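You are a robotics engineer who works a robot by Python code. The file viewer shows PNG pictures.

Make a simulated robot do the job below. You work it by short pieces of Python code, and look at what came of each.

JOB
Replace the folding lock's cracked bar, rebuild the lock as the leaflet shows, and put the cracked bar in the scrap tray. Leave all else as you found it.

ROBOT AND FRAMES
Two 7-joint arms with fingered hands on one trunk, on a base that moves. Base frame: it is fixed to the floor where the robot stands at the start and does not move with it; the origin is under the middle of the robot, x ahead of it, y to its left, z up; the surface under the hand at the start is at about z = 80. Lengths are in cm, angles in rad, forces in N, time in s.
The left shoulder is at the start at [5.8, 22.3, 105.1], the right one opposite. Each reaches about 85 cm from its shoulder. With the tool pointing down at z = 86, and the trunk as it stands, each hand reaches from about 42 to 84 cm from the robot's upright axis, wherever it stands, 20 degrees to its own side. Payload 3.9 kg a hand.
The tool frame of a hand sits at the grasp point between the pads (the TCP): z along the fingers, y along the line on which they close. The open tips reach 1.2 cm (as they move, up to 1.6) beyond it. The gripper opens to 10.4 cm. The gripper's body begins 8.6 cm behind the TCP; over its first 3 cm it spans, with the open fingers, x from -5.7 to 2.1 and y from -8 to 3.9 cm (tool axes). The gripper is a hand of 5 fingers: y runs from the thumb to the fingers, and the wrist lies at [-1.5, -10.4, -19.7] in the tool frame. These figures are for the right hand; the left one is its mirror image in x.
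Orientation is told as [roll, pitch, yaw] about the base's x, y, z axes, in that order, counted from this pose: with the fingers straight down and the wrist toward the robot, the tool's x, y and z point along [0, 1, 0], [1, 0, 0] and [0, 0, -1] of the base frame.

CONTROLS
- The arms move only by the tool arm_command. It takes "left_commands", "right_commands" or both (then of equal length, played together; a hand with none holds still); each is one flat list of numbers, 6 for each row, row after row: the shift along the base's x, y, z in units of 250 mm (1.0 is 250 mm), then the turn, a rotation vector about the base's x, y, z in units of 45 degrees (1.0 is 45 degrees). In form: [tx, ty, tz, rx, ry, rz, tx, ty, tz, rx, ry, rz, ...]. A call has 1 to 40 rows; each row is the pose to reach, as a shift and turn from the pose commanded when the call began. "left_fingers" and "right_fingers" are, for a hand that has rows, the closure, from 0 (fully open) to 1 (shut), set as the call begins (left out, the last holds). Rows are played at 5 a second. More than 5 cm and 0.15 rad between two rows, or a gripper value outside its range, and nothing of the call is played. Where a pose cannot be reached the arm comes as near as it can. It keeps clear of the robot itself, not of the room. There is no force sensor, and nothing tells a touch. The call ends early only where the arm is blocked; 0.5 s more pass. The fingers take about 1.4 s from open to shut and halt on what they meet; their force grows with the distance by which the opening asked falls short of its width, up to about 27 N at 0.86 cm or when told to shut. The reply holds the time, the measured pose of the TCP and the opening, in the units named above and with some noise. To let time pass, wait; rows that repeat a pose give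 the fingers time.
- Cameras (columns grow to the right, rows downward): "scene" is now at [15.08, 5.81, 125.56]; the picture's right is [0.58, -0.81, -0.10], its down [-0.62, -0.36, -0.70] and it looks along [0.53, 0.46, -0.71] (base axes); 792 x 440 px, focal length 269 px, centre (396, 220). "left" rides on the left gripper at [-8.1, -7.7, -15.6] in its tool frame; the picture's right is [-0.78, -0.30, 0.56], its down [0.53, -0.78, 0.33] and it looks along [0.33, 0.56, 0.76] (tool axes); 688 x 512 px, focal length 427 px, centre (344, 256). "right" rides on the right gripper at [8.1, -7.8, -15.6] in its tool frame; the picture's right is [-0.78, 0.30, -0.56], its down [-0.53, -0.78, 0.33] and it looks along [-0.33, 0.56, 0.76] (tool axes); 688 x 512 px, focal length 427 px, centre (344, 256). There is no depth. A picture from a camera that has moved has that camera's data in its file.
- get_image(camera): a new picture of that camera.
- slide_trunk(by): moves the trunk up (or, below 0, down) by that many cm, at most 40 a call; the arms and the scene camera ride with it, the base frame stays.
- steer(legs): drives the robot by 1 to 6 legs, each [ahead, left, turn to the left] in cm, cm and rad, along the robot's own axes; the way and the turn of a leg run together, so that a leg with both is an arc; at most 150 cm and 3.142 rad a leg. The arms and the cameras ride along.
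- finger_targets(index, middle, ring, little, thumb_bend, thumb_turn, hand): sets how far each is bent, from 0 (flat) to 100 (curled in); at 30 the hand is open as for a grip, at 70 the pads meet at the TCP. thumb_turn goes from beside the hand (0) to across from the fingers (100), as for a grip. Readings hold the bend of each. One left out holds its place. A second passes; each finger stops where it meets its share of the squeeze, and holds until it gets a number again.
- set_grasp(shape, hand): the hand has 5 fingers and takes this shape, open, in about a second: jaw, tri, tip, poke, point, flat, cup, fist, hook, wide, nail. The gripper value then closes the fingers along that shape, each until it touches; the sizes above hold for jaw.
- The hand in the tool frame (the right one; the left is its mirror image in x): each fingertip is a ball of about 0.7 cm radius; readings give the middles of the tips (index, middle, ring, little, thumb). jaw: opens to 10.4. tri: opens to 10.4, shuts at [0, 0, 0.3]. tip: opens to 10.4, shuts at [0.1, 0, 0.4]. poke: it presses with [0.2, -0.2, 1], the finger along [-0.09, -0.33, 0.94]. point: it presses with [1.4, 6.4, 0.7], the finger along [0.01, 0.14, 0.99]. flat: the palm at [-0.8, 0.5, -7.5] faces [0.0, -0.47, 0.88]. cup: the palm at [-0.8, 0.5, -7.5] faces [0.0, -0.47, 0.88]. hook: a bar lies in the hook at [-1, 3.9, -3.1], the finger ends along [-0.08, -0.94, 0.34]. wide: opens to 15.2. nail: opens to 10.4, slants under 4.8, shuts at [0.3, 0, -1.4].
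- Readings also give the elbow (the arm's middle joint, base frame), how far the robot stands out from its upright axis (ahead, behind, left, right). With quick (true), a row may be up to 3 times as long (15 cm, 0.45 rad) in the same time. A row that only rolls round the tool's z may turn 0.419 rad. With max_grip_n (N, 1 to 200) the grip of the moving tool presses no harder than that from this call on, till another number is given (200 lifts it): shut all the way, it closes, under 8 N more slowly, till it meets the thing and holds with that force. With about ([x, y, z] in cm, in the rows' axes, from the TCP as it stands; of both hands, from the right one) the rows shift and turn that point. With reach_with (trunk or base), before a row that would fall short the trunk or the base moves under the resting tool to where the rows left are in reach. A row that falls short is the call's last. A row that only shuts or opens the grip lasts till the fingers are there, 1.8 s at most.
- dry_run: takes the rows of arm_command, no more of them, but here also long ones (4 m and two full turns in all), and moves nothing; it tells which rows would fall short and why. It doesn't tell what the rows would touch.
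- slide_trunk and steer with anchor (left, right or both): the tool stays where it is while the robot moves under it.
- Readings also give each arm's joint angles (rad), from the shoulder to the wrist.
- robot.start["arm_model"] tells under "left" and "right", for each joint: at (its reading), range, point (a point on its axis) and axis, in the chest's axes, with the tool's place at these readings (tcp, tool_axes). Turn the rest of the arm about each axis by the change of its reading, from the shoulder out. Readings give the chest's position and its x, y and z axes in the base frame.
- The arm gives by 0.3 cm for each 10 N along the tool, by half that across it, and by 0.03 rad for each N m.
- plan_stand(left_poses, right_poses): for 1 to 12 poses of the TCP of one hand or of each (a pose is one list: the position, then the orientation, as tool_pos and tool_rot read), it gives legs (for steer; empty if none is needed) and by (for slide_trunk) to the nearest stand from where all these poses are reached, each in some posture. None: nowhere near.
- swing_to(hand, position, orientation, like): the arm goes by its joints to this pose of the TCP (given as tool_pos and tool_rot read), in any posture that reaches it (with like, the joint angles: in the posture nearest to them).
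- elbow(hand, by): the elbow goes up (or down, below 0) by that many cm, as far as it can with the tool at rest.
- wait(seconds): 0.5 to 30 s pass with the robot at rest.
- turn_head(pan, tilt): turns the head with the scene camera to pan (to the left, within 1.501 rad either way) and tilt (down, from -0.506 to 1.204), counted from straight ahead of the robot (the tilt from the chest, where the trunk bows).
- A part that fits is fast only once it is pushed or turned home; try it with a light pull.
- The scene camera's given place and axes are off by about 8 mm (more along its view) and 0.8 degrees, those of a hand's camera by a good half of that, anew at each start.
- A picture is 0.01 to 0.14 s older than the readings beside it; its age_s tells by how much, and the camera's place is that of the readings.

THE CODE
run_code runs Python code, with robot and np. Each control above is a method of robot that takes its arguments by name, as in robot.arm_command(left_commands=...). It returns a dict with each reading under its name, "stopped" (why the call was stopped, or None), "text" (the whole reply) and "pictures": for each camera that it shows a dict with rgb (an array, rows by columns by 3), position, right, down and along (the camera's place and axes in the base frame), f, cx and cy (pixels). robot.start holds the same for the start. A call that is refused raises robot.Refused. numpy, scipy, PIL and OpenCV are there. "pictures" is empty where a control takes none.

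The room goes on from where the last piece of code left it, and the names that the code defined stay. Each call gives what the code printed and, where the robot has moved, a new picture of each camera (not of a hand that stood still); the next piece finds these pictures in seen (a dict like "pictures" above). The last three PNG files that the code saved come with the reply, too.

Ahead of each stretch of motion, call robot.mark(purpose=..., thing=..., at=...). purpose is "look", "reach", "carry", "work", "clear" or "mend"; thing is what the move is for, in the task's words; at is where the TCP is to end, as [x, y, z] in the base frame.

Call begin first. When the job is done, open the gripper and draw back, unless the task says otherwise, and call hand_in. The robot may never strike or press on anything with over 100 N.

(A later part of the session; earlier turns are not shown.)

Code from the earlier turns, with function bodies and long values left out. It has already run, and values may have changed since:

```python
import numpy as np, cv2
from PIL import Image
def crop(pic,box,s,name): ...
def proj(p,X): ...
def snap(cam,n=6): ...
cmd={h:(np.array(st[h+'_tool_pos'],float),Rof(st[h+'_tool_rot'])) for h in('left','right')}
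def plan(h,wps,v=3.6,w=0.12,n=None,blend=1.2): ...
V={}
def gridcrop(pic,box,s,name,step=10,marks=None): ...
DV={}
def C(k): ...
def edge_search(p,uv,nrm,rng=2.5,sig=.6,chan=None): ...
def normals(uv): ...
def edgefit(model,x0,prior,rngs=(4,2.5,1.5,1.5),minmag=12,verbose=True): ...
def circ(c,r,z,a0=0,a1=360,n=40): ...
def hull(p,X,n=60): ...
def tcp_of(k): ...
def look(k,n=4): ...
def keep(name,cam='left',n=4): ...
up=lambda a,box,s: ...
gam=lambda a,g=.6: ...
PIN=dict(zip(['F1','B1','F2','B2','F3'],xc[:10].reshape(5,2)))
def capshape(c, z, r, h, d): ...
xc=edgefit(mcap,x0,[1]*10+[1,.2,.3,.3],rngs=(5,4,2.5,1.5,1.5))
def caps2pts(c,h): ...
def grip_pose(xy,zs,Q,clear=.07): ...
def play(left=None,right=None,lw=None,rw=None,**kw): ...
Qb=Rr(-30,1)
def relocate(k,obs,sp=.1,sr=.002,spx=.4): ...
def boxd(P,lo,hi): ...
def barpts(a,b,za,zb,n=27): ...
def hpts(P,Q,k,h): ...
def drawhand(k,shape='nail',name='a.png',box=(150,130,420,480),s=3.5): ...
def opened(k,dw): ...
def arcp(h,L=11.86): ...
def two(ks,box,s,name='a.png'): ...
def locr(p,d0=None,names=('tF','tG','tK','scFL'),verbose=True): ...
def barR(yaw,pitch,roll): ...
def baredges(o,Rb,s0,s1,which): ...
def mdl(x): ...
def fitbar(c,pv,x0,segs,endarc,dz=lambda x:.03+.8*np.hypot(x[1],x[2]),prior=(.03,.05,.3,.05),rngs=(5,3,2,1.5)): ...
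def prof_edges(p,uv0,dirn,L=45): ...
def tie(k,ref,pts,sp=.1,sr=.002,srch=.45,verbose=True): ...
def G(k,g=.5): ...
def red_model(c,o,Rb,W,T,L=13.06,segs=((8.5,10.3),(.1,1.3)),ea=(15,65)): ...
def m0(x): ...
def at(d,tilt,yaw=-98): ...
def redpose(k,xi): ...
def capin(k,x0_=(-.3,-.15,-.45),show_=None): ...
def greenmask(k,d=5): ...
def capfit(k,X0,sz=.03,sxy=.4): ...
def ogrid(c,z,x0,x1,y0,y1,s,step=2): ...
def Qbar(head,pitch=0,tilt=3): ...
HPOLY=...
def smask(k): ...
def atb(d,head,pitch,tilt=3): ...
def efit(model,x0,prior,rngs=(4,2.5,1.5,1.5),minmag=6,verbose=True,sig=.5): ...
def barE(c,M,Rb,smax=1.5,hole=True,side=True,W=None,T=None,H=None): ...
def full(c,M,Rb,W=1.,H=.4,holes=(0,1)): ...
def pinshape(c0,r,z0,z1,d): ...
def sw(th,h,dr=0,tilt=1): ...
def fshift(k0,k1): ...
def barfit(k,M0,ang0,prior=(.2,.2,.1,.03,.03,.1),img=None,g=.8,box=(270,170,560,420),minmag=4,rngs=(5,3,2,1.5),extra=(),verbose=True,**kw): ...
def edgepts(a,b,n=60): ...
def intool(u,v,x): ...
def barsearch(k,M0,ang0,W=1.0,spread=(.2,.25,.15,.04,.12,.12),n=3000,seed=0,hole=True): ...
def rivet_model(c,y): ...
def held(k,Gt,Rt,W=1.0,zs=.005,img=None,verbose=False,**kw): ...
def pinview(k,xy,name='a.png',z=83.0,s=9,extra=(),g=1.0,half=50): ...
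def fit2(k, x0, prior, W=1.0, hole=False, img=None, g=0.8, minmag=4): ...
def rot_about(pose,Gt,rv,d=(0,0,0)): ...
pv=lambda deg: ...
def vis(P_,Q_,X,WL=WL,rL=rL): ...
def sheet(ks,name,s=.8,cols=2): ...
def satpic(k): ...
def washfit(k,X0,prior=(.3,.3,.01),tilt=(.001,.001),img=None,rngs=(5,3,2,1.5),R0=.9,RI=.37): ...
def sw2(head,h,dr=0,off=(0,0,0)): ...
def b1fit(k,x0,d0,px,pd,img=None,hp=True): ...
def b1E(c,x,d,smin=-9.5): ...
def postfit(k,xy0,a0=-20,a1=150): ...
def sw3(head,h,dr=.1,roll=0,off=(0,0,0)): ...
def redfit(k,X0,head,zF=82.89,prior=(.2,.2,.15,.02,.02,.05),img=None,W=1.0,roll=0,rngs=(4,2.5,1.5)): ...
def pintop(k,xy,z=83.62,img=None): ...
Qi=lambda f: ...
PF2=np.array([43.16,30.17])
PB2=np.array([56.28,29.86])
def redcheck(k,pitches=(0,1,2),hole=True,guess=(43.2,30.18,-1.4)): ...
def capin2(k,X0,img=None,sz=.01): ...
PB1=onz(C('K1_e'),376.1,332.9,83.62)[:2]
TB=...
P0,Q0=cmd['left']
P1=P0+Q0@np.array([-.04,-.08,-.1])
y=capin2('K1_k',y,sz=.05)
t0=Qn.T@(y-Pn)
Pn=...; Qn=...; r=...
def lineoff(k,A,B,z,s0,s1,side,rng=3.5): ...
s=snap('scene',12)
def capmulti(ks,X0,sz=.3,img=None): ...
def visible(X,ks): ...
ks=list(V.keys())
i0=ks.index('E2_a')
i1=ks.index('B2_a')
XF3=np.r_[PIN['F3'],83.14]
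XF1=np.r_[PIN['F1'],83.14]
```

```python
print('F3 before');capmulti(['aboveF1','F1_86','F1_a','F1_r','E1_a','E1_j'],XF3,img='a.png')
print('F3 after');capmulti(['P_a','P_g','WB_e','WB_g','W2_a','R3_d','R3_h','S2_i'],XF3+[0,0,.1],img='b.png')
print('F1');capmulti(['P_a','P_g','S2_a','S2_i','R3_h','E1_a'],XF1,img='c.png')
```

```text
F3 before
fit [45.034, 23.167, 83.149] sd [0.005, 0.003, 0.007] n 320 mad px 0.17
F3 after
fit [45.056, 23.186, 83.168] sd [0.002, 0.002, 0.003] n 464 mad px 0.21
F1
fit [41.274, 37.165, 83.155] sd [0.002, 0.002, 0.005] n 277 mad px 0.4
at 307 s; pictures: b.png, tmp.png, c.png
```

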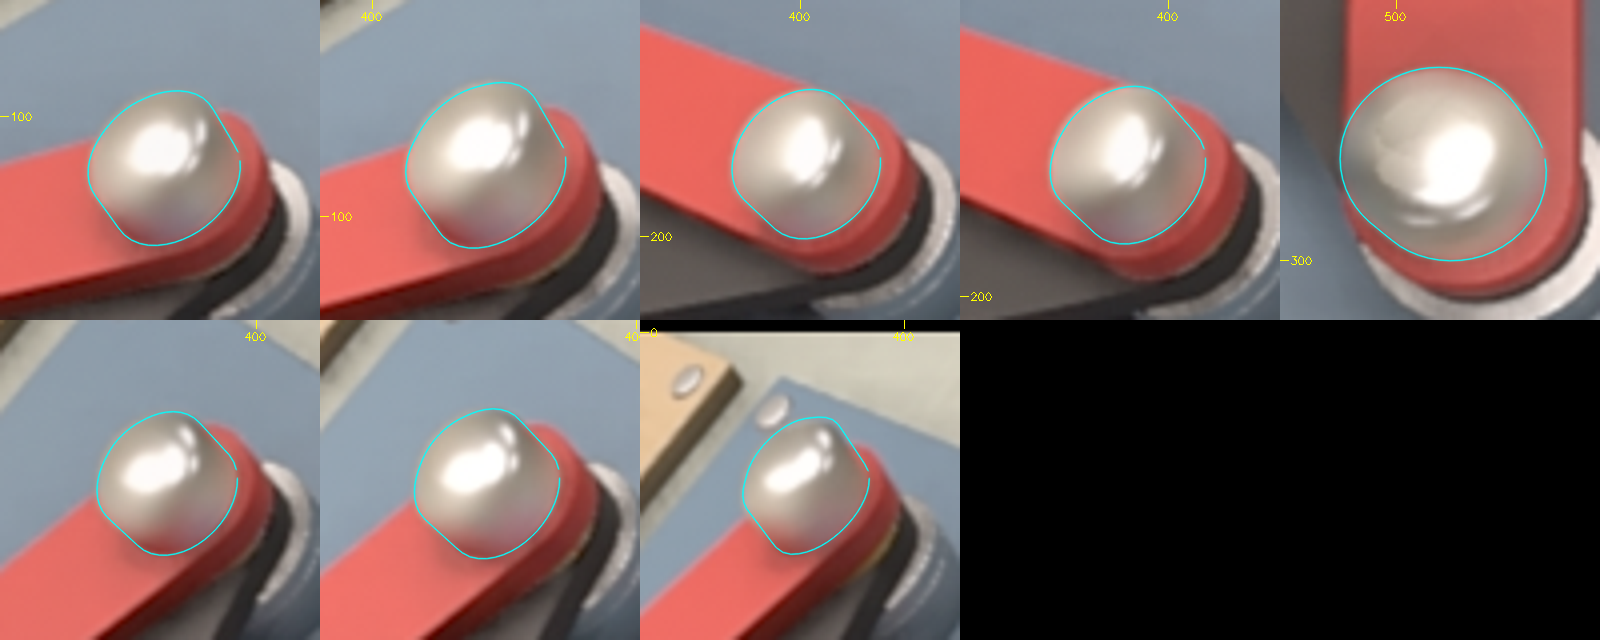

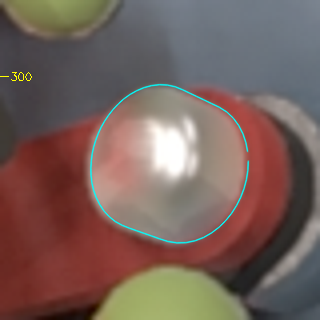

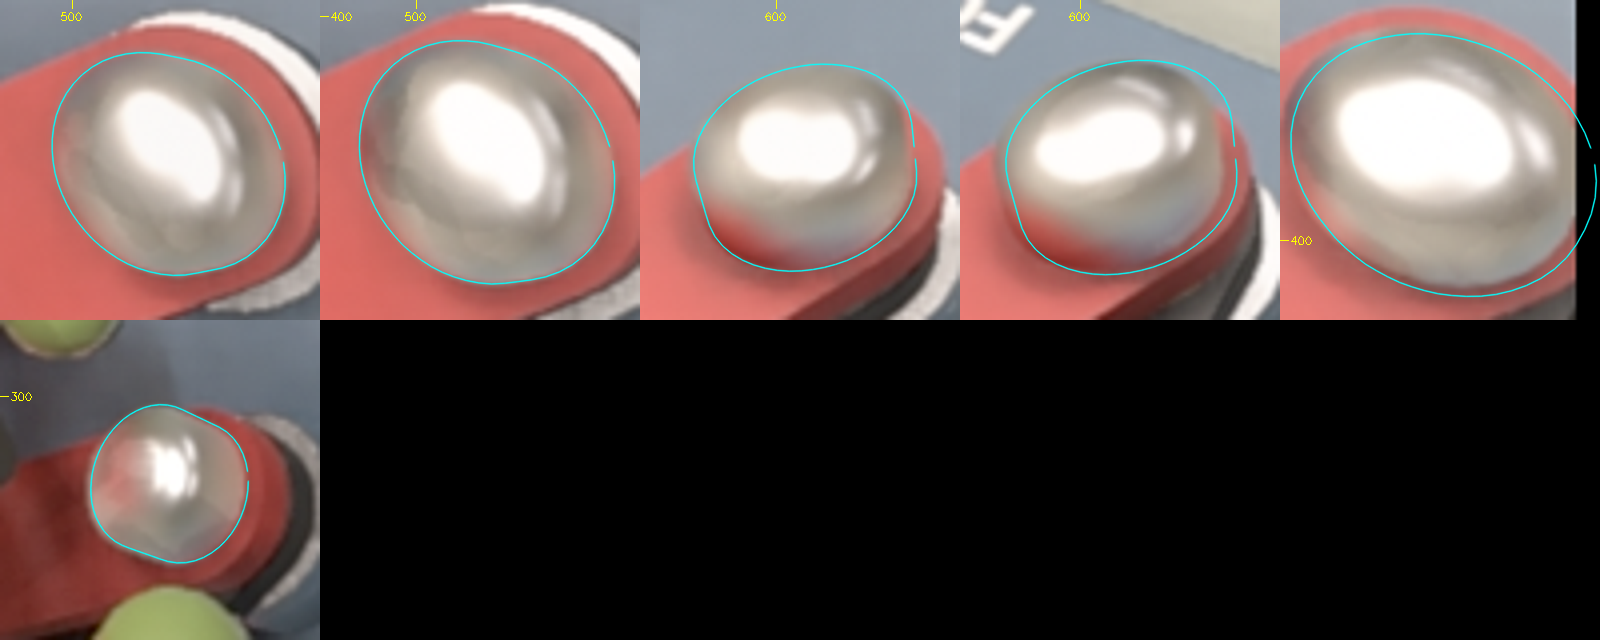

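```python
def capvsbar(k,xy,head,img=None):
    c=G(k,.8);c['_hm']=greenmask(k,7);y=capfit(k,np.r_[xy,83.14],.001)
    cv2.fillPoly(c['_hm'],[hull(c,y+capshape((0,0),0,.86,.9,.1)).astype(np.int32)],1);cv2.fillPoly(c['_hm'],[HPOLY],1)
    def mod(x):
        Rb=barR(x[2],0,0);o=np.r_[x[:2],83.14];E=baredges(o,Rb,-5,0,[(1,0),(-1,0)]);E.append(o+circ((0,0),1,0,-90,90,40)@Rb.T);return [(c,proj(c,e)) for e in E]
    x=efit(mod,np.r_[y[:2],head],[.2,.2,.03],rngs=(4,2.5,1.5),minmag=6)
    print(k,'cap-hole',y[:2]-x[:2],'parallax per z',(y[:2]-c['position'][:2])/(c['position'][2]-83.6))
    u,v=proj(c,y).astype(int);return gridcrop(c,(u-40,v-40,u+50,v+40),6,'tmp.png',step=100,marks=[(m[1],(0,255,0)) for m in mod(x)])
ims=[capvsbar(k,PB1,np.radians(-1)) for k in ['B1_a','B1_b','K1_j']]
Image.fromarray(np.concatenate(ims,1)).save('a.png')
ims=[up(gam(V[k]['rgb'],.7),(300,285,390,365),6) for k in ['B1_a','B1_b','K1_j']]
Image.fromarray(np.concatenate(ims,1)).save('b.png')
```

```text
fit [54.393, 36.958, 83.14] sd [0.005, 0.005, 0.001] n 52 mad px 0.21
fit [54.323, 36.898, -0.028] sd [0.027, 0.008, 0.003] n 54 mad 0.41
B1_a cap-hole [0.07 0.06] parallax per z [0.71 0.17]
fit [54.417, 36.94, 83.14] sd [0.005, 0.004, 0.001] n 52 mad px 0.22
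fit [54.344, 36.883, -0.027] sd [0.029, 0.007, 0.003] n 52 mad 0.28
B1_b cap-hole [0.07 0.06] parallax per z [0.74 0.18]
fit [54.283, 36.846, 83.14] sd [0.004, 0.004, 0.001] n 59 mad px 0.18
fit [54.218, 36.784, -0.024] sd [0.027, 0.007, 0.003] n 49 mad 0.26
K1_j cap-hole [0.07 0.06] parallax per z [0.76 0.18]
at 307 s; pictures: tmp.png, a.png, b.png
```

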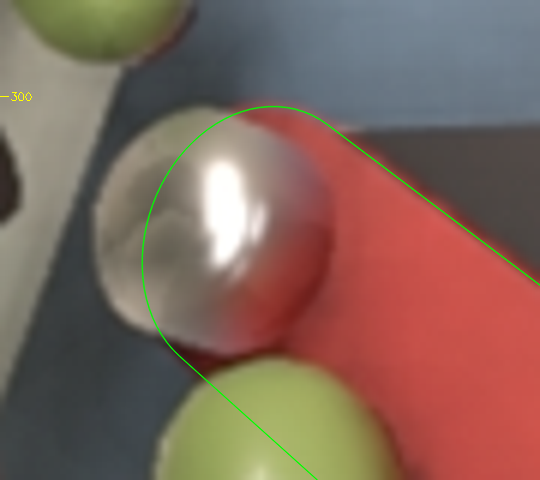

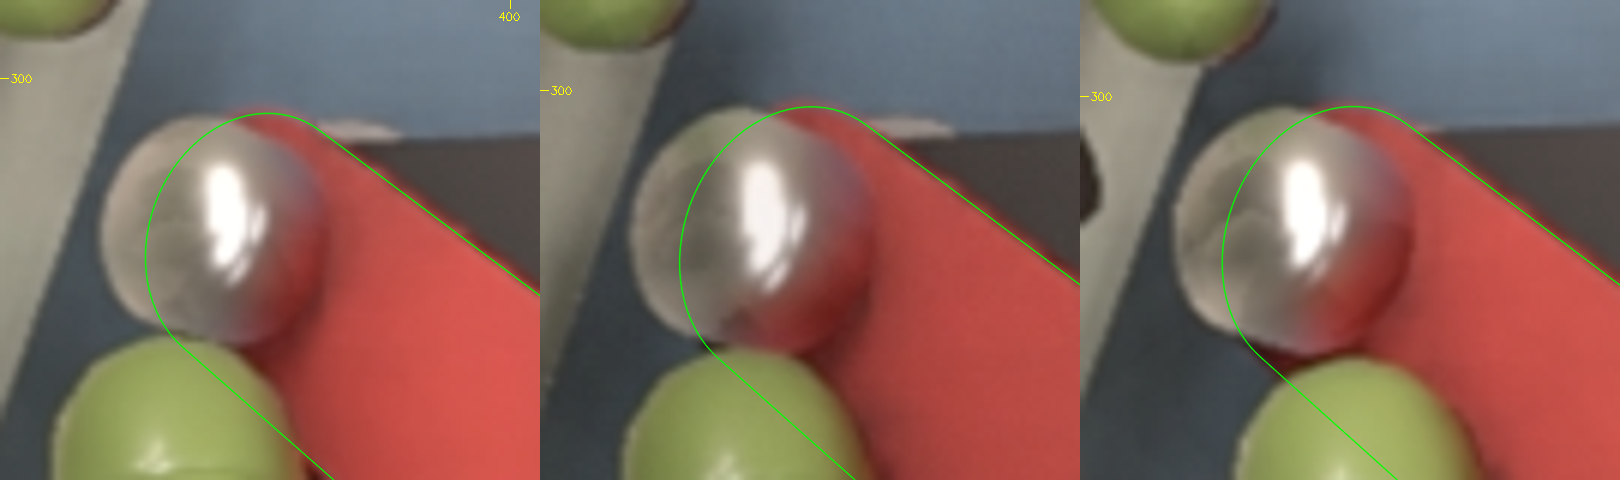

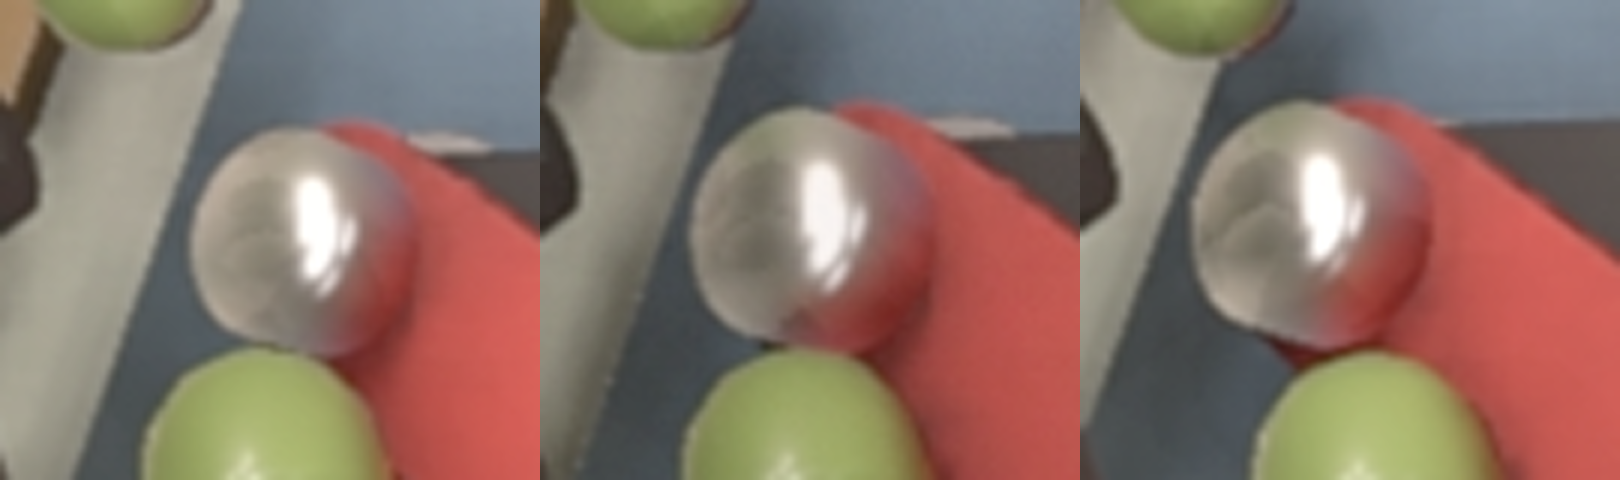

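```python
P0,Q0=cmd['left'];print(P0)
P1=P0+[0,0,-.68]
r=play(left=[(P0+[0,0,-.3],Q0),(P0+[0,0,-.58],Q0),(P1,Q0)],lw=0,max_grip_n=9)
keep('K1_m');Pn,Qn=tie('K1_m','K1_j',TB,sp=.12,verbose=False);y=capin2('K1_m',np.r_[54.22,36.85,83.2],sz=.01);t0=Qn.T@(y-Pn)
two(['K1_l','K1_m'],(290,270,450,400),5,'a.png')
```

```text
[54.58 37.23 83.23]
t 307.7 stopped None pos [54.45 37.09 82.85] err [-0.13 -0.14  0.3 ] rot [0.001, -0.021, -0.523] w 0.94 tips [-0.29, 1.11, -1.32] [-0.15, -1.4, -1.49] chest [3.24, 7.98, 105.81]
K1_m [ 0.1 -0.  -0.  -0.   0.   0.  -0.   0. ] tcp [54.46 36.99 82.87] err [-0.13 -0.24  0.32] rpy [-0.0009, -0.0198, -0.5244]
fit [54.231, 36.843, 83.198] sd [0.01, 0.005, 0.01] n 33 mad px 0.11
   cap [54.23 36.84 83.2 ] tool [-0.24 -0.12 -0.33]
at 308 s; pictures: scene, a.png
```

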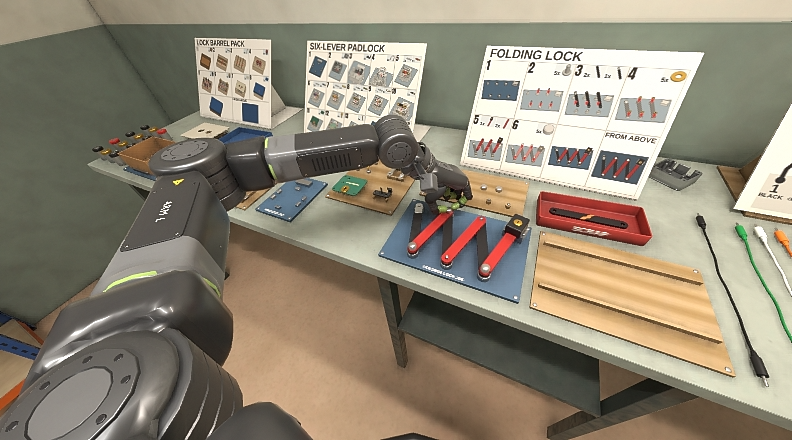

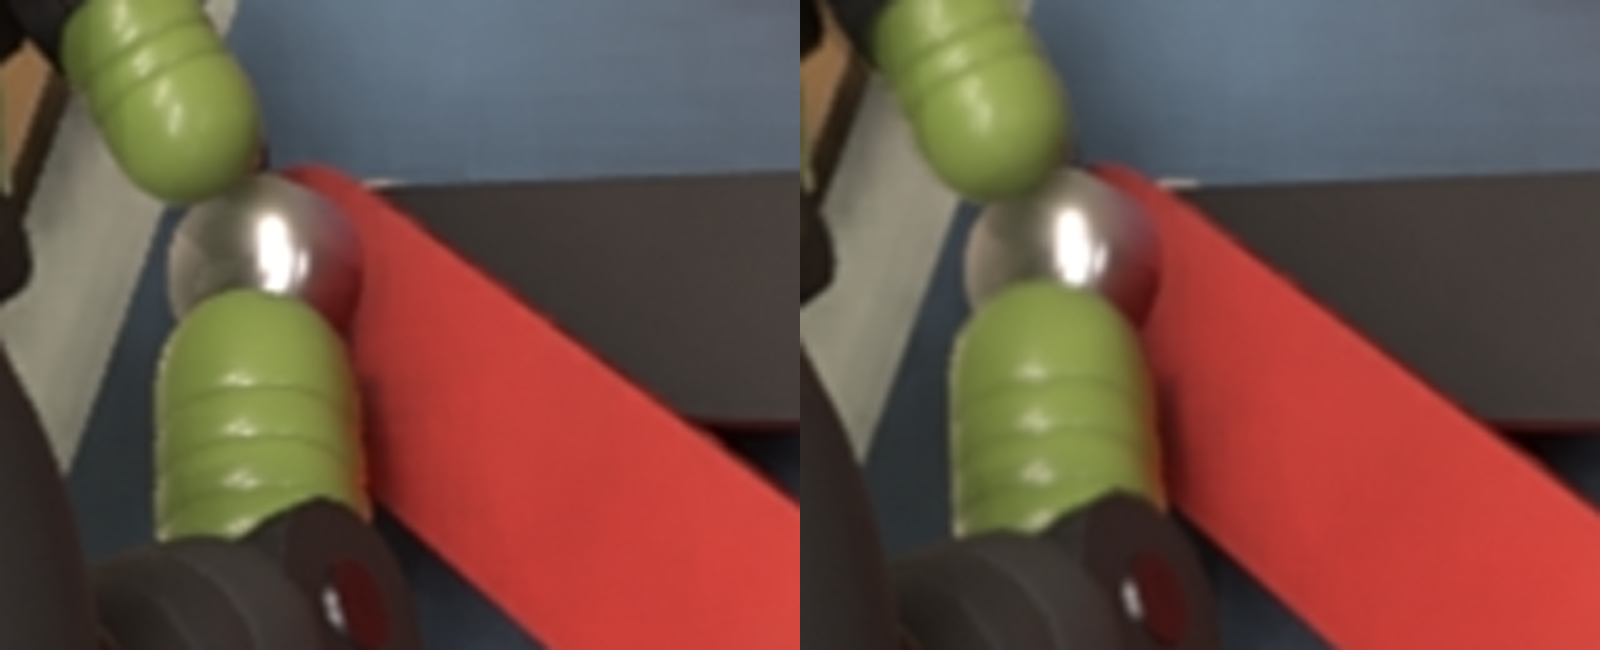

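```python
P0,Q0=cmd['left']
r=play(left=[(P0+[0,0,h],Q0) for h in(.35,.7,1.0)])
keep('K1_n');Pn,Qn=tie('K1_n','K1_j',TB,sp=.12,verbose=False);y2=capin2('K1_n',Pn+Qn@t0,sz=.1)
for k in ['K1_m','K1_n']:
    print(k,'red1 R',np.round(lineoff(k,PB1,PIN['F1'],83.14,.6,2.5,1,5),2),'red1 L',np.round(lineoff(k,PB1,PIN['F1'],83.14,3.2,5,-1,5),2),'black R',np.round(lineoff(k,PB1,PF2,82.51,1.6,4,1,5),2))
two(['K1_m','K1_n'],(290,270,450,400),5,'a.png')
s=snap('scene',12);crop(s,(425,190,475,235),16,'b.png')
```

```text
t 309.1 stopped None pos [54.49 37.07 83.28] err [-0.09 -0.16 -0.27] rot [-0.003, -0.01, -0.525] w 0.65 tips [-0.38, 1.01, -1.26] [-0.31, -1.41, -1.44] chest [3.37, 8.11, 105.73]
K1_n [-0.  -0.1 -0.1  0.   0.1 -0.   0.   0.1] tcp [54.46 37.01 83.3 ] err [-0.12 -0.22 -0.25] rpy [-0.0024, -0.0123, -0.5259]
fit [53.839, 36.798, 84.134] sd [0.048, 0.009, 0.066] n 28 mad px 0.08
   cap [53.84 36.8  84.13] tool [-0.49 -0.42 -0.84]
K1_m red1 R [-0.28 -2.85 23.73] red1 L [-1.   -6.48 25.81] black R [-2.04  6.51 22.71]
K1_n red1 R [-1.26 -2.71 23.31] red1 L [-2.65 -6.15 25.3 ] black R [-0.51  6.14 22.39]
at 309 s; pictures: scene, left, a.png, b.png
```

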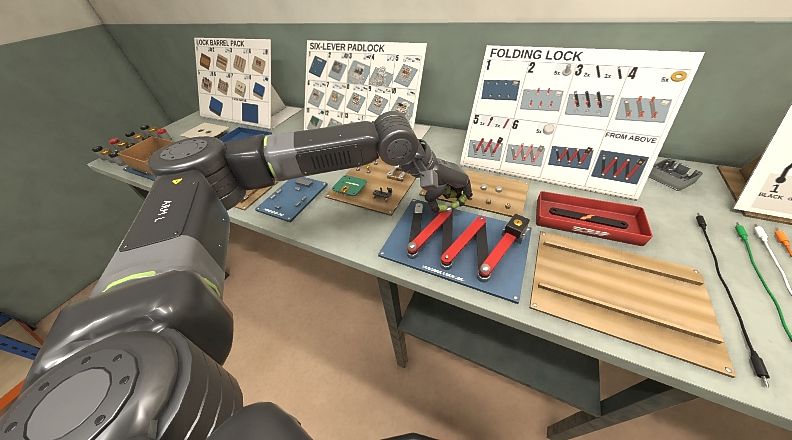

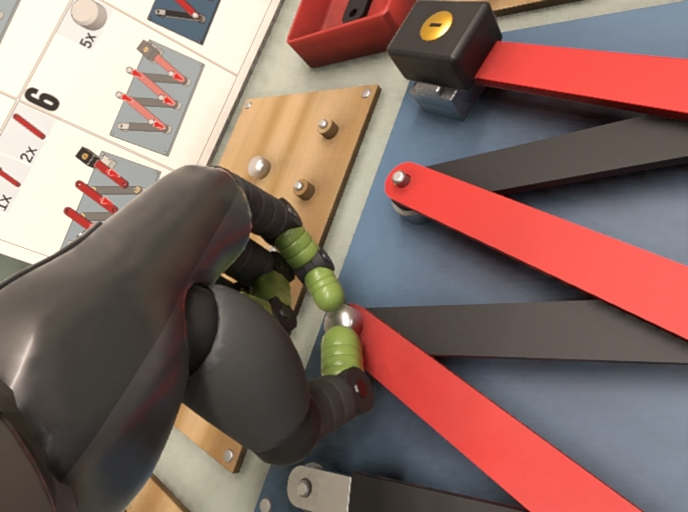

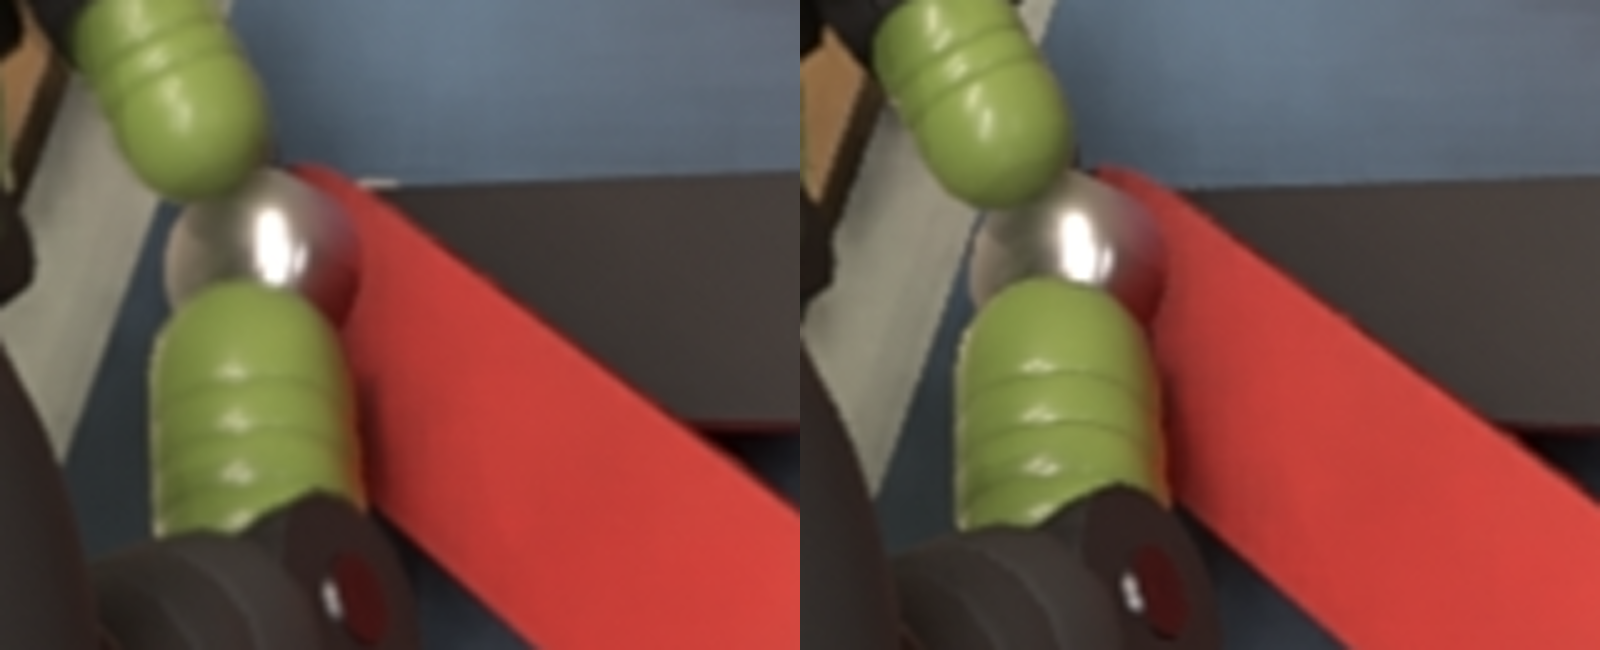

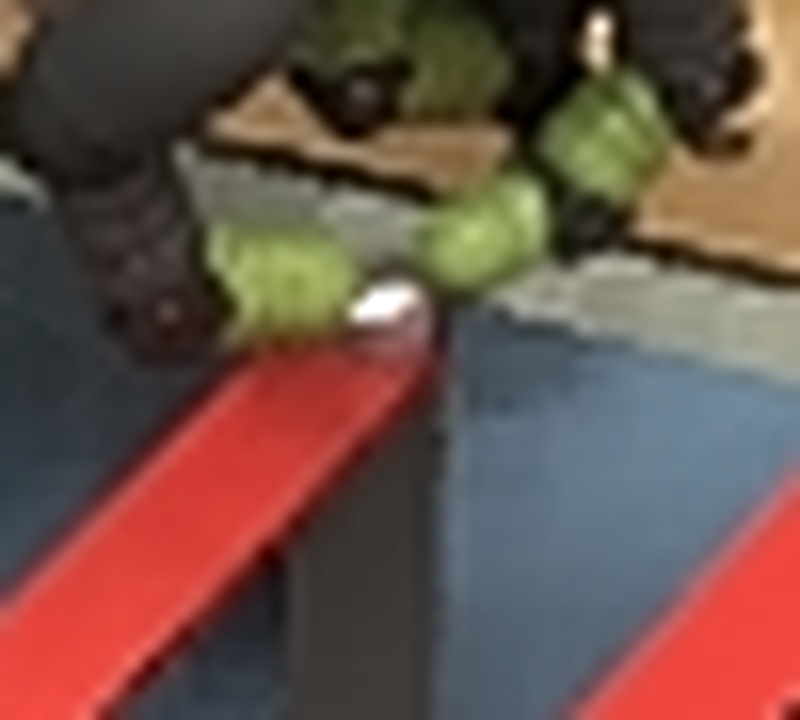

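```python
P0,Q0=cmd['left']
r=play(left=[(P0+[0,0,-.25],Q0),(P0+[0,0,-.45],Q0)])
P0,Q0=cmd['left']
robot.mark(purpose='clear',thing='cap',at=[float(v) for v in P0+[0,0,1.5]])
r=play(left=[(P0,Q0),(P0+[0,0,.15],Q0)],lw=2.7)
keep('K1_o');Pn,Qn=tie('K1_o','K1_j',TB,sp=.12,verbose=False);y=capin2('K1_o',np.r_[54.23,36.84,83.2],sz=.01)
print('black R',np.round(lineoff('K1_o',PB1,PF2,82.51,1.6,4,1,5),2))
XB2=pintop('K1_e',PB2)[0];XB2b=pintop('K1_o',PB2)[0];print(XB2,XB2b)
for k in ['K1_e','K1_o']:pinview(k,XB2,'a.png' if k=='K1_e' else 'b.png',g=.7,half=30,s=12,extra=[(proj(C(k),circ(XB2,1.0,83.14)),(255,0,255)),(proj(C(k),circ(XB2,.37,83.14)),(255,0,255))])
print(capfit('K1_b',[69.05,35.59,80.5],.001),capfit('K1_b',[70.37,32.14,80.5],.001))
```

```text
t 309.7 stopped None pos [54.59 37.12 83.04] err [ 0.01 -0.11 -0.06] rot [0.0, -0.013, -0.527] w 0.66 tips [-0.38, 1.01, -1.26] [-0.31, -1.41, -1.44] chest [3.36, 8.11, 105.74]
t 311.5 stopped None pos [54.62 37.1  83.01] err [ 0.04 -0.13 -0.24] rot [0.0, -0.012, -0.526] w 2.62 tips [-0.24, 2.12, -1.31] [-0.22, -2.19, -1.58] chest [3.36, 8.1, 105.73]
K1_o [-0.1  0.  -0.  -0.   0.   0.   0.1  0. ] tcp [54.48 36.99 83.04] err [-0.1  -0.24 -0.21] rpy [-0.0014, -0.0129, -0.5255]
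fit [54.247, 36.882, 83.2] sd [0.008, 0.004, 0.01] n 50 mad px 0.13
   cap [54.25 36.88 83.2 ] tool [-0.21 -0.15 -0.16]
black R [-2.15  6.27 22.63]
[56.26 29.84] [56.26 29.83]
fit [69.013, 35.522, 80.5] sd [0.004, 0.004, 0.001] n 56 mad px 0.12
fit [70.357, 32.074, 80.5] sd [0.005, 0.004, 0.001] n 59 mad px 0.19
[69.01 35.52 80.5 ] [70.36 32.07 80.5 ]
at 311 s; pictures: scene, left, tmp.png, a.png, b.png
```

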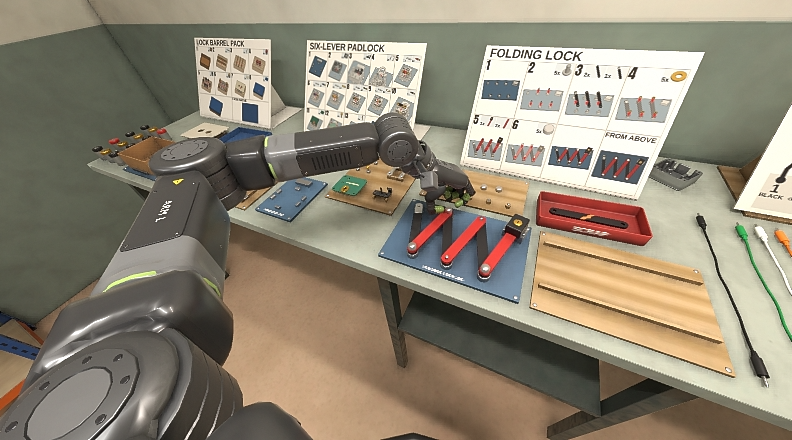

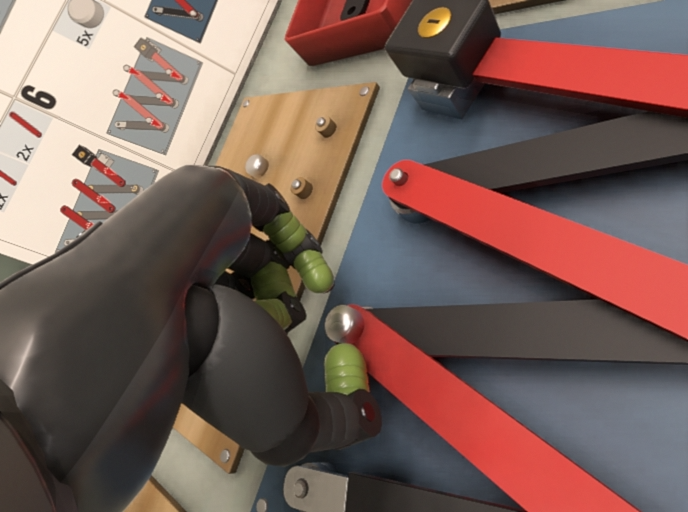

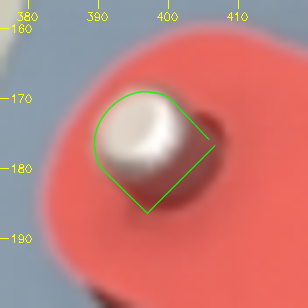

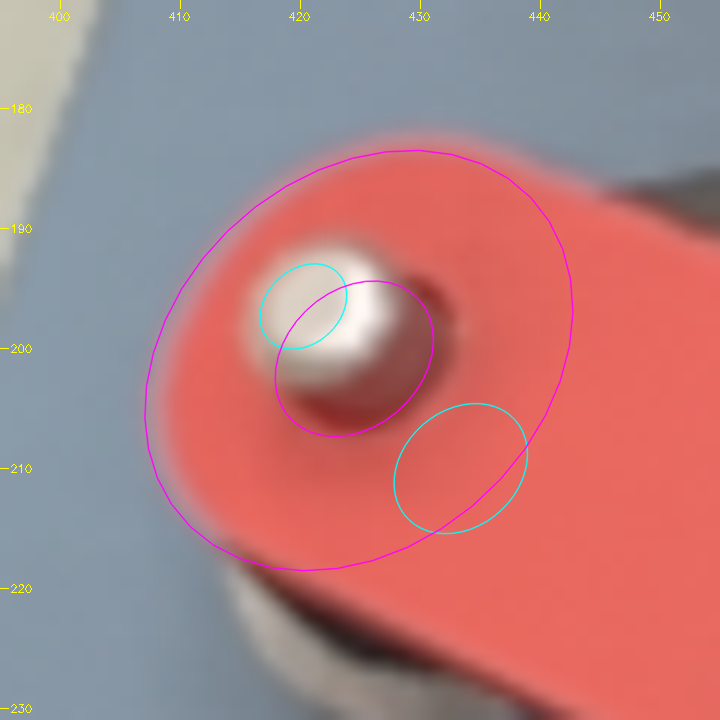

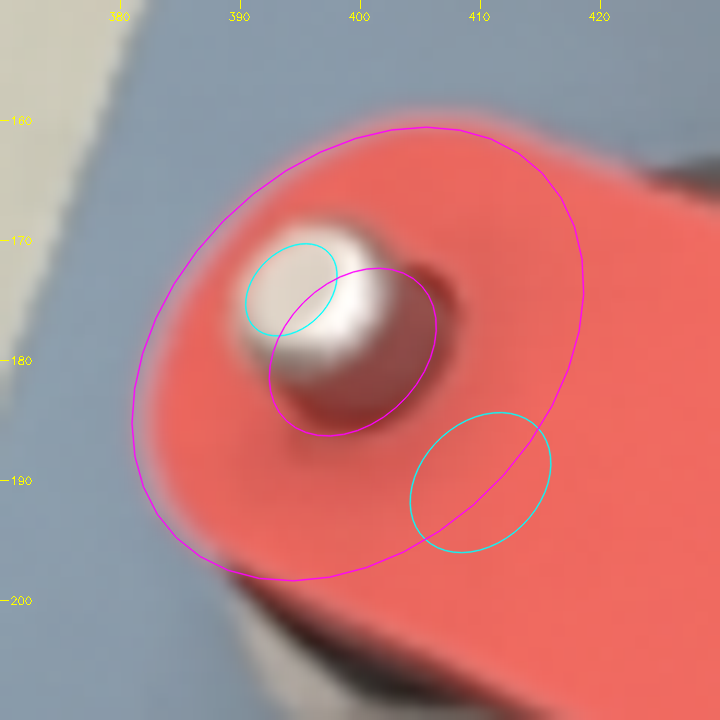

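```python
def goto_cap(X,key,via):
    P0,Q0=cmd['left'];Pt=np.array(X)-Qb@np.array([-.24,-.06,-.57])+[.08,.38,.06]
    robot.mark(purpose='reach',thing='cap',at=[float(v) for v in Pt])
    ps=plan('left',[(P0+[0,0,1.8],Q0)]+[(np.array(v_,float),Qb) for v_ in via]+[(Pt+[-.8,0,3.4],Qb),(Pt+[0,0,1.2],Qb)],v=3.4,blend=.7);print(len(ps),np.array([p for p,_ in ps]))
    r=play(left=ps);look(key);return capin2(key,X,'a.png')
y=goto_cap([69.02,35.54,80.5],'K2_a',[])
```

```text
8 [[54.6  37.22 83.88]
 [55.42 37.16 84.91]
 [58.59 36.9  84.57]
 [61.8  36.64 84.19]
 [65.01 36.38 83.81]
 [68.12 36.13 83.28]
 [69.06 36.09 81.8 ]
 [69.28 36.09 81.19]]
t 313.5 stopped None pos [69.36 35.96 80.8 ] err [ 0.08 -0.13 -0.39] rot [0.0, -0.012, -0.526] w 2.62 tips [-0.24, 2.12, -1.31] [-0.22, -2.19, -1.58] chest [3.41, 8.09, 105.72]
K2_a feat 1 rms 0.04 tcp [69.41 35.73 80.92] rpy [-0.0018, -0.0108, -0.5257] err [ 0.13 -0.37 -0.27]
fit [69.022, 35.552, 80.496] sd [0.009, 0.005, 0.011] n 49 mad px 0.13
   cap [69.02 35.55 80.5 ] tool [-0.35 -0.26  0.42]
at 314 s; pictures: scene, left, a.png
```

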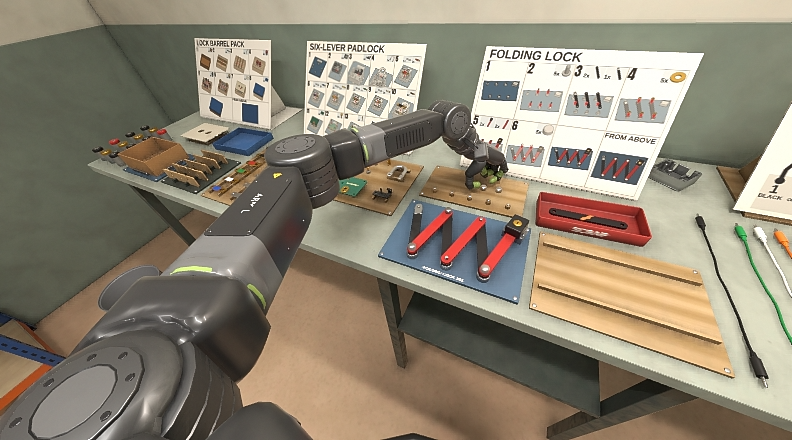

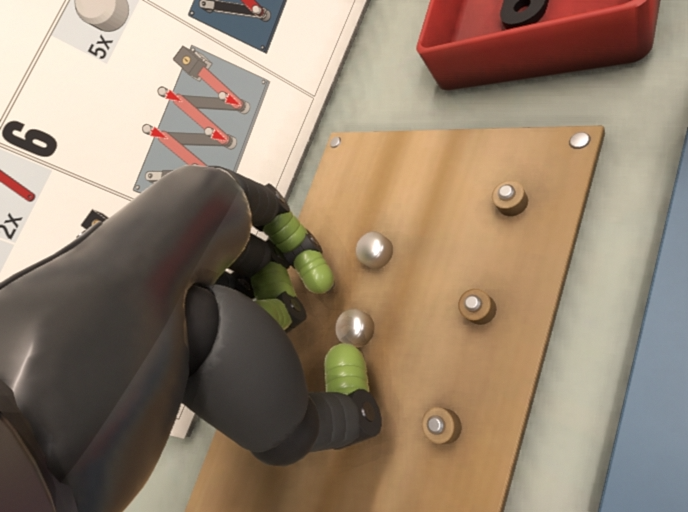

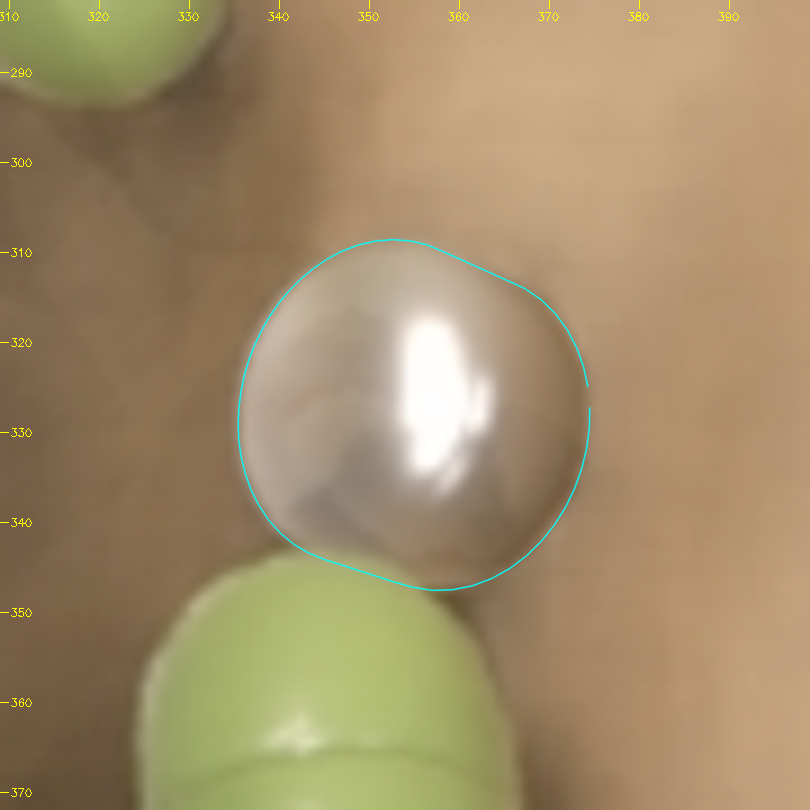

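```python
def pick_cap(y,k0,pre,at):
    Pn,Qn=tcp_of(k0);t=Qn.T@(y-Pn);P0,Q0=cmd['left'];d=Q0@(t-np.array([-.2,-.07,-.52]))
    r=play(left=[(P0+d*np.array([g,g,f]),Q0) for g,f in ((.8,.4),(1,.8),(1,1))])
    look(pre+'_b');y=capin2(pre+'_b',y);Pn,Qn=tcp_of(pre+'_b');t=Qn.T@(y-Pn)
    e=t-np.array([-.2,-.07,-.52])
    if np.abs(e).max()>.25:print('too far off');return None
    P0,Q0=cmd['left'];P1=P0+Q0@(e*np.array([.8,.6,.8]))
    r=play(left=[(P1,Q0)]*6,lw=0,max_grip_n=6)
    look(pre+'_c');y=capin2(pre+'_c',y);Pn,Qn=tcp_of(pre+'_c');t=Qn.T@(y-Pn)
    if not(.8<r['left_grip_width']<1.3 and abs(t[0]+.25)<.17):print('poor grip');return None
    robot.mark(purpose='carry',thing='cap',at=at)
    r=play(left=[(P1+[0,0,h],Q0) for h in (.25,.7,1.4)])
    look(pre+'_d');Pn,Qn=tcp_of(pre+'_d');y=capin2(pre+'_d',Pn+Qn@t,'a.png',sz=.03)
    two([pre+'_c',pre+'_d'],(290,270,390,370),8,'b.png');return Qn.T@(y-Pn)
GK=pick_cap(y,'K2_a','K2',[56.5,30.05,82.65]);print(GK)
```

```text
t 314.5 stopped None pos [68.94 35.8  79.98] err [-0.12 -0.25 -0.27] rot [0.001, -0.012, -0.526] w 2.62 tips [-0.24, 2.12, -1.31] [-0.22, -2.19, -1.58] chest [3.41, 8.08, 105.72]
K2_b feat 1 rms 0.04 tcp [69.11 35.63 80.16] rpy [-0.0003, -0.0128, -0.5247] err [ 0.05 -0.43 -0.09]
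fit [69.032, 35.567, 80.494] sd [0.009, 0.005, 0.01] n 56 mad px 0.21
   cap [69.03 35.57 80.49] tool [-0.09 -0.03 -0.33]
t 316.1 stopped None pos [69.09 35.83 79.98] err [-0.04 -0.29 -0.12] rot [0.0, -0.012, -0.526] w 1.06 tips [-0.26, 1.22, -1.28] [-0.3, -1.48, -1.49] chest [3.4, 8.08, 105.72]
K2_c feat 1 rms 0.05 tcp [69.   35.64 80.04] rpy [-0.0008, -0.0117, -0.5253] err [-0.12 -0.47 -0.05]
fit [69.015, 35.645, 80.502] sd [0.016, 0.006, 0.017] n 34 mad px 0.23
   cap [69.01 35.64 80.5 ] tool [ 0.    0.01 -0.46]
poor grip
None
at 316 s; pictures: scene, left
```

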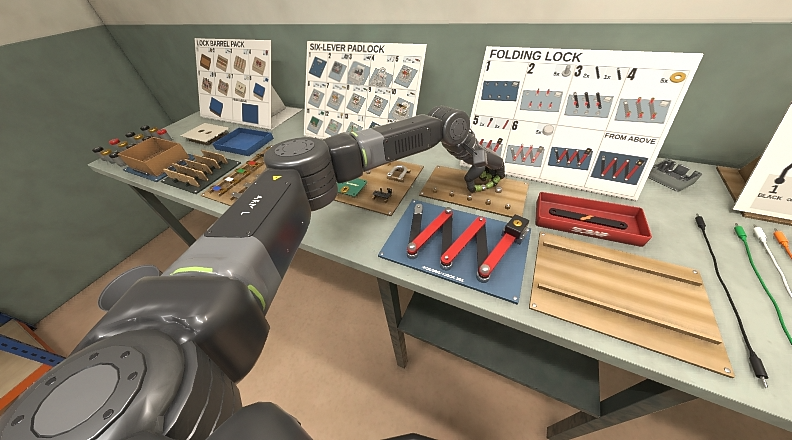

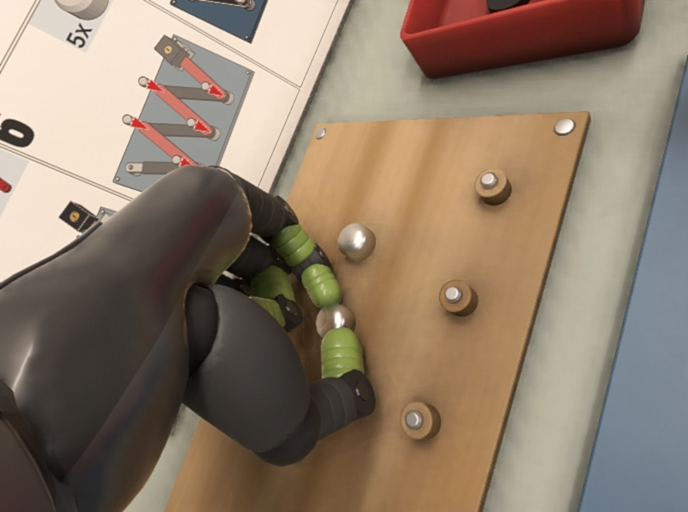

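```python
two(['K1_c','K2_c'],(290,270,390,370),8,'b.png')
robot.mark(purpose='mend',thing='cap',at=[float(v) for v in cmd['left'][0]])
P0,Q0=cmd['left'];P1=P0+Q0@np.array([.21,.04,.03])
r=play(left=[(P0,Q0),(P0,Q0),(P1,Q0)],lw=1.9)
look('K2_b2');y=capin2('K2_b2',[69.02,35.62,80.5],'a.png')
```

```text
t 318.0 stopped None pos [69.21 36.01 79.95] err [-0.06 -0.27 -0.12] rot [0.0, -0.012, -0.526] w 1.83 tips [-0.23, 1.61, -1.38] [-0.32, -1.8, -1.48] chest [3.39, 8.07, 105.72]
K2_b2 feat 1 rms 0.05 tcp [69.21 35.74 79.96] rpy [-0.0011, -0.0119, -0.5264] err [-0.05 -0.54 -0.11]
fit [69.021, 35.651, 80.502] sd [0.009, 0.005, 0.01] n 48 mad px 0.18
   cap [69.02 35.65 80.5 ] tool [-0.17 -0.11 -0.54]
at 318 s; pictures: scene, left, b.png, a.png
```

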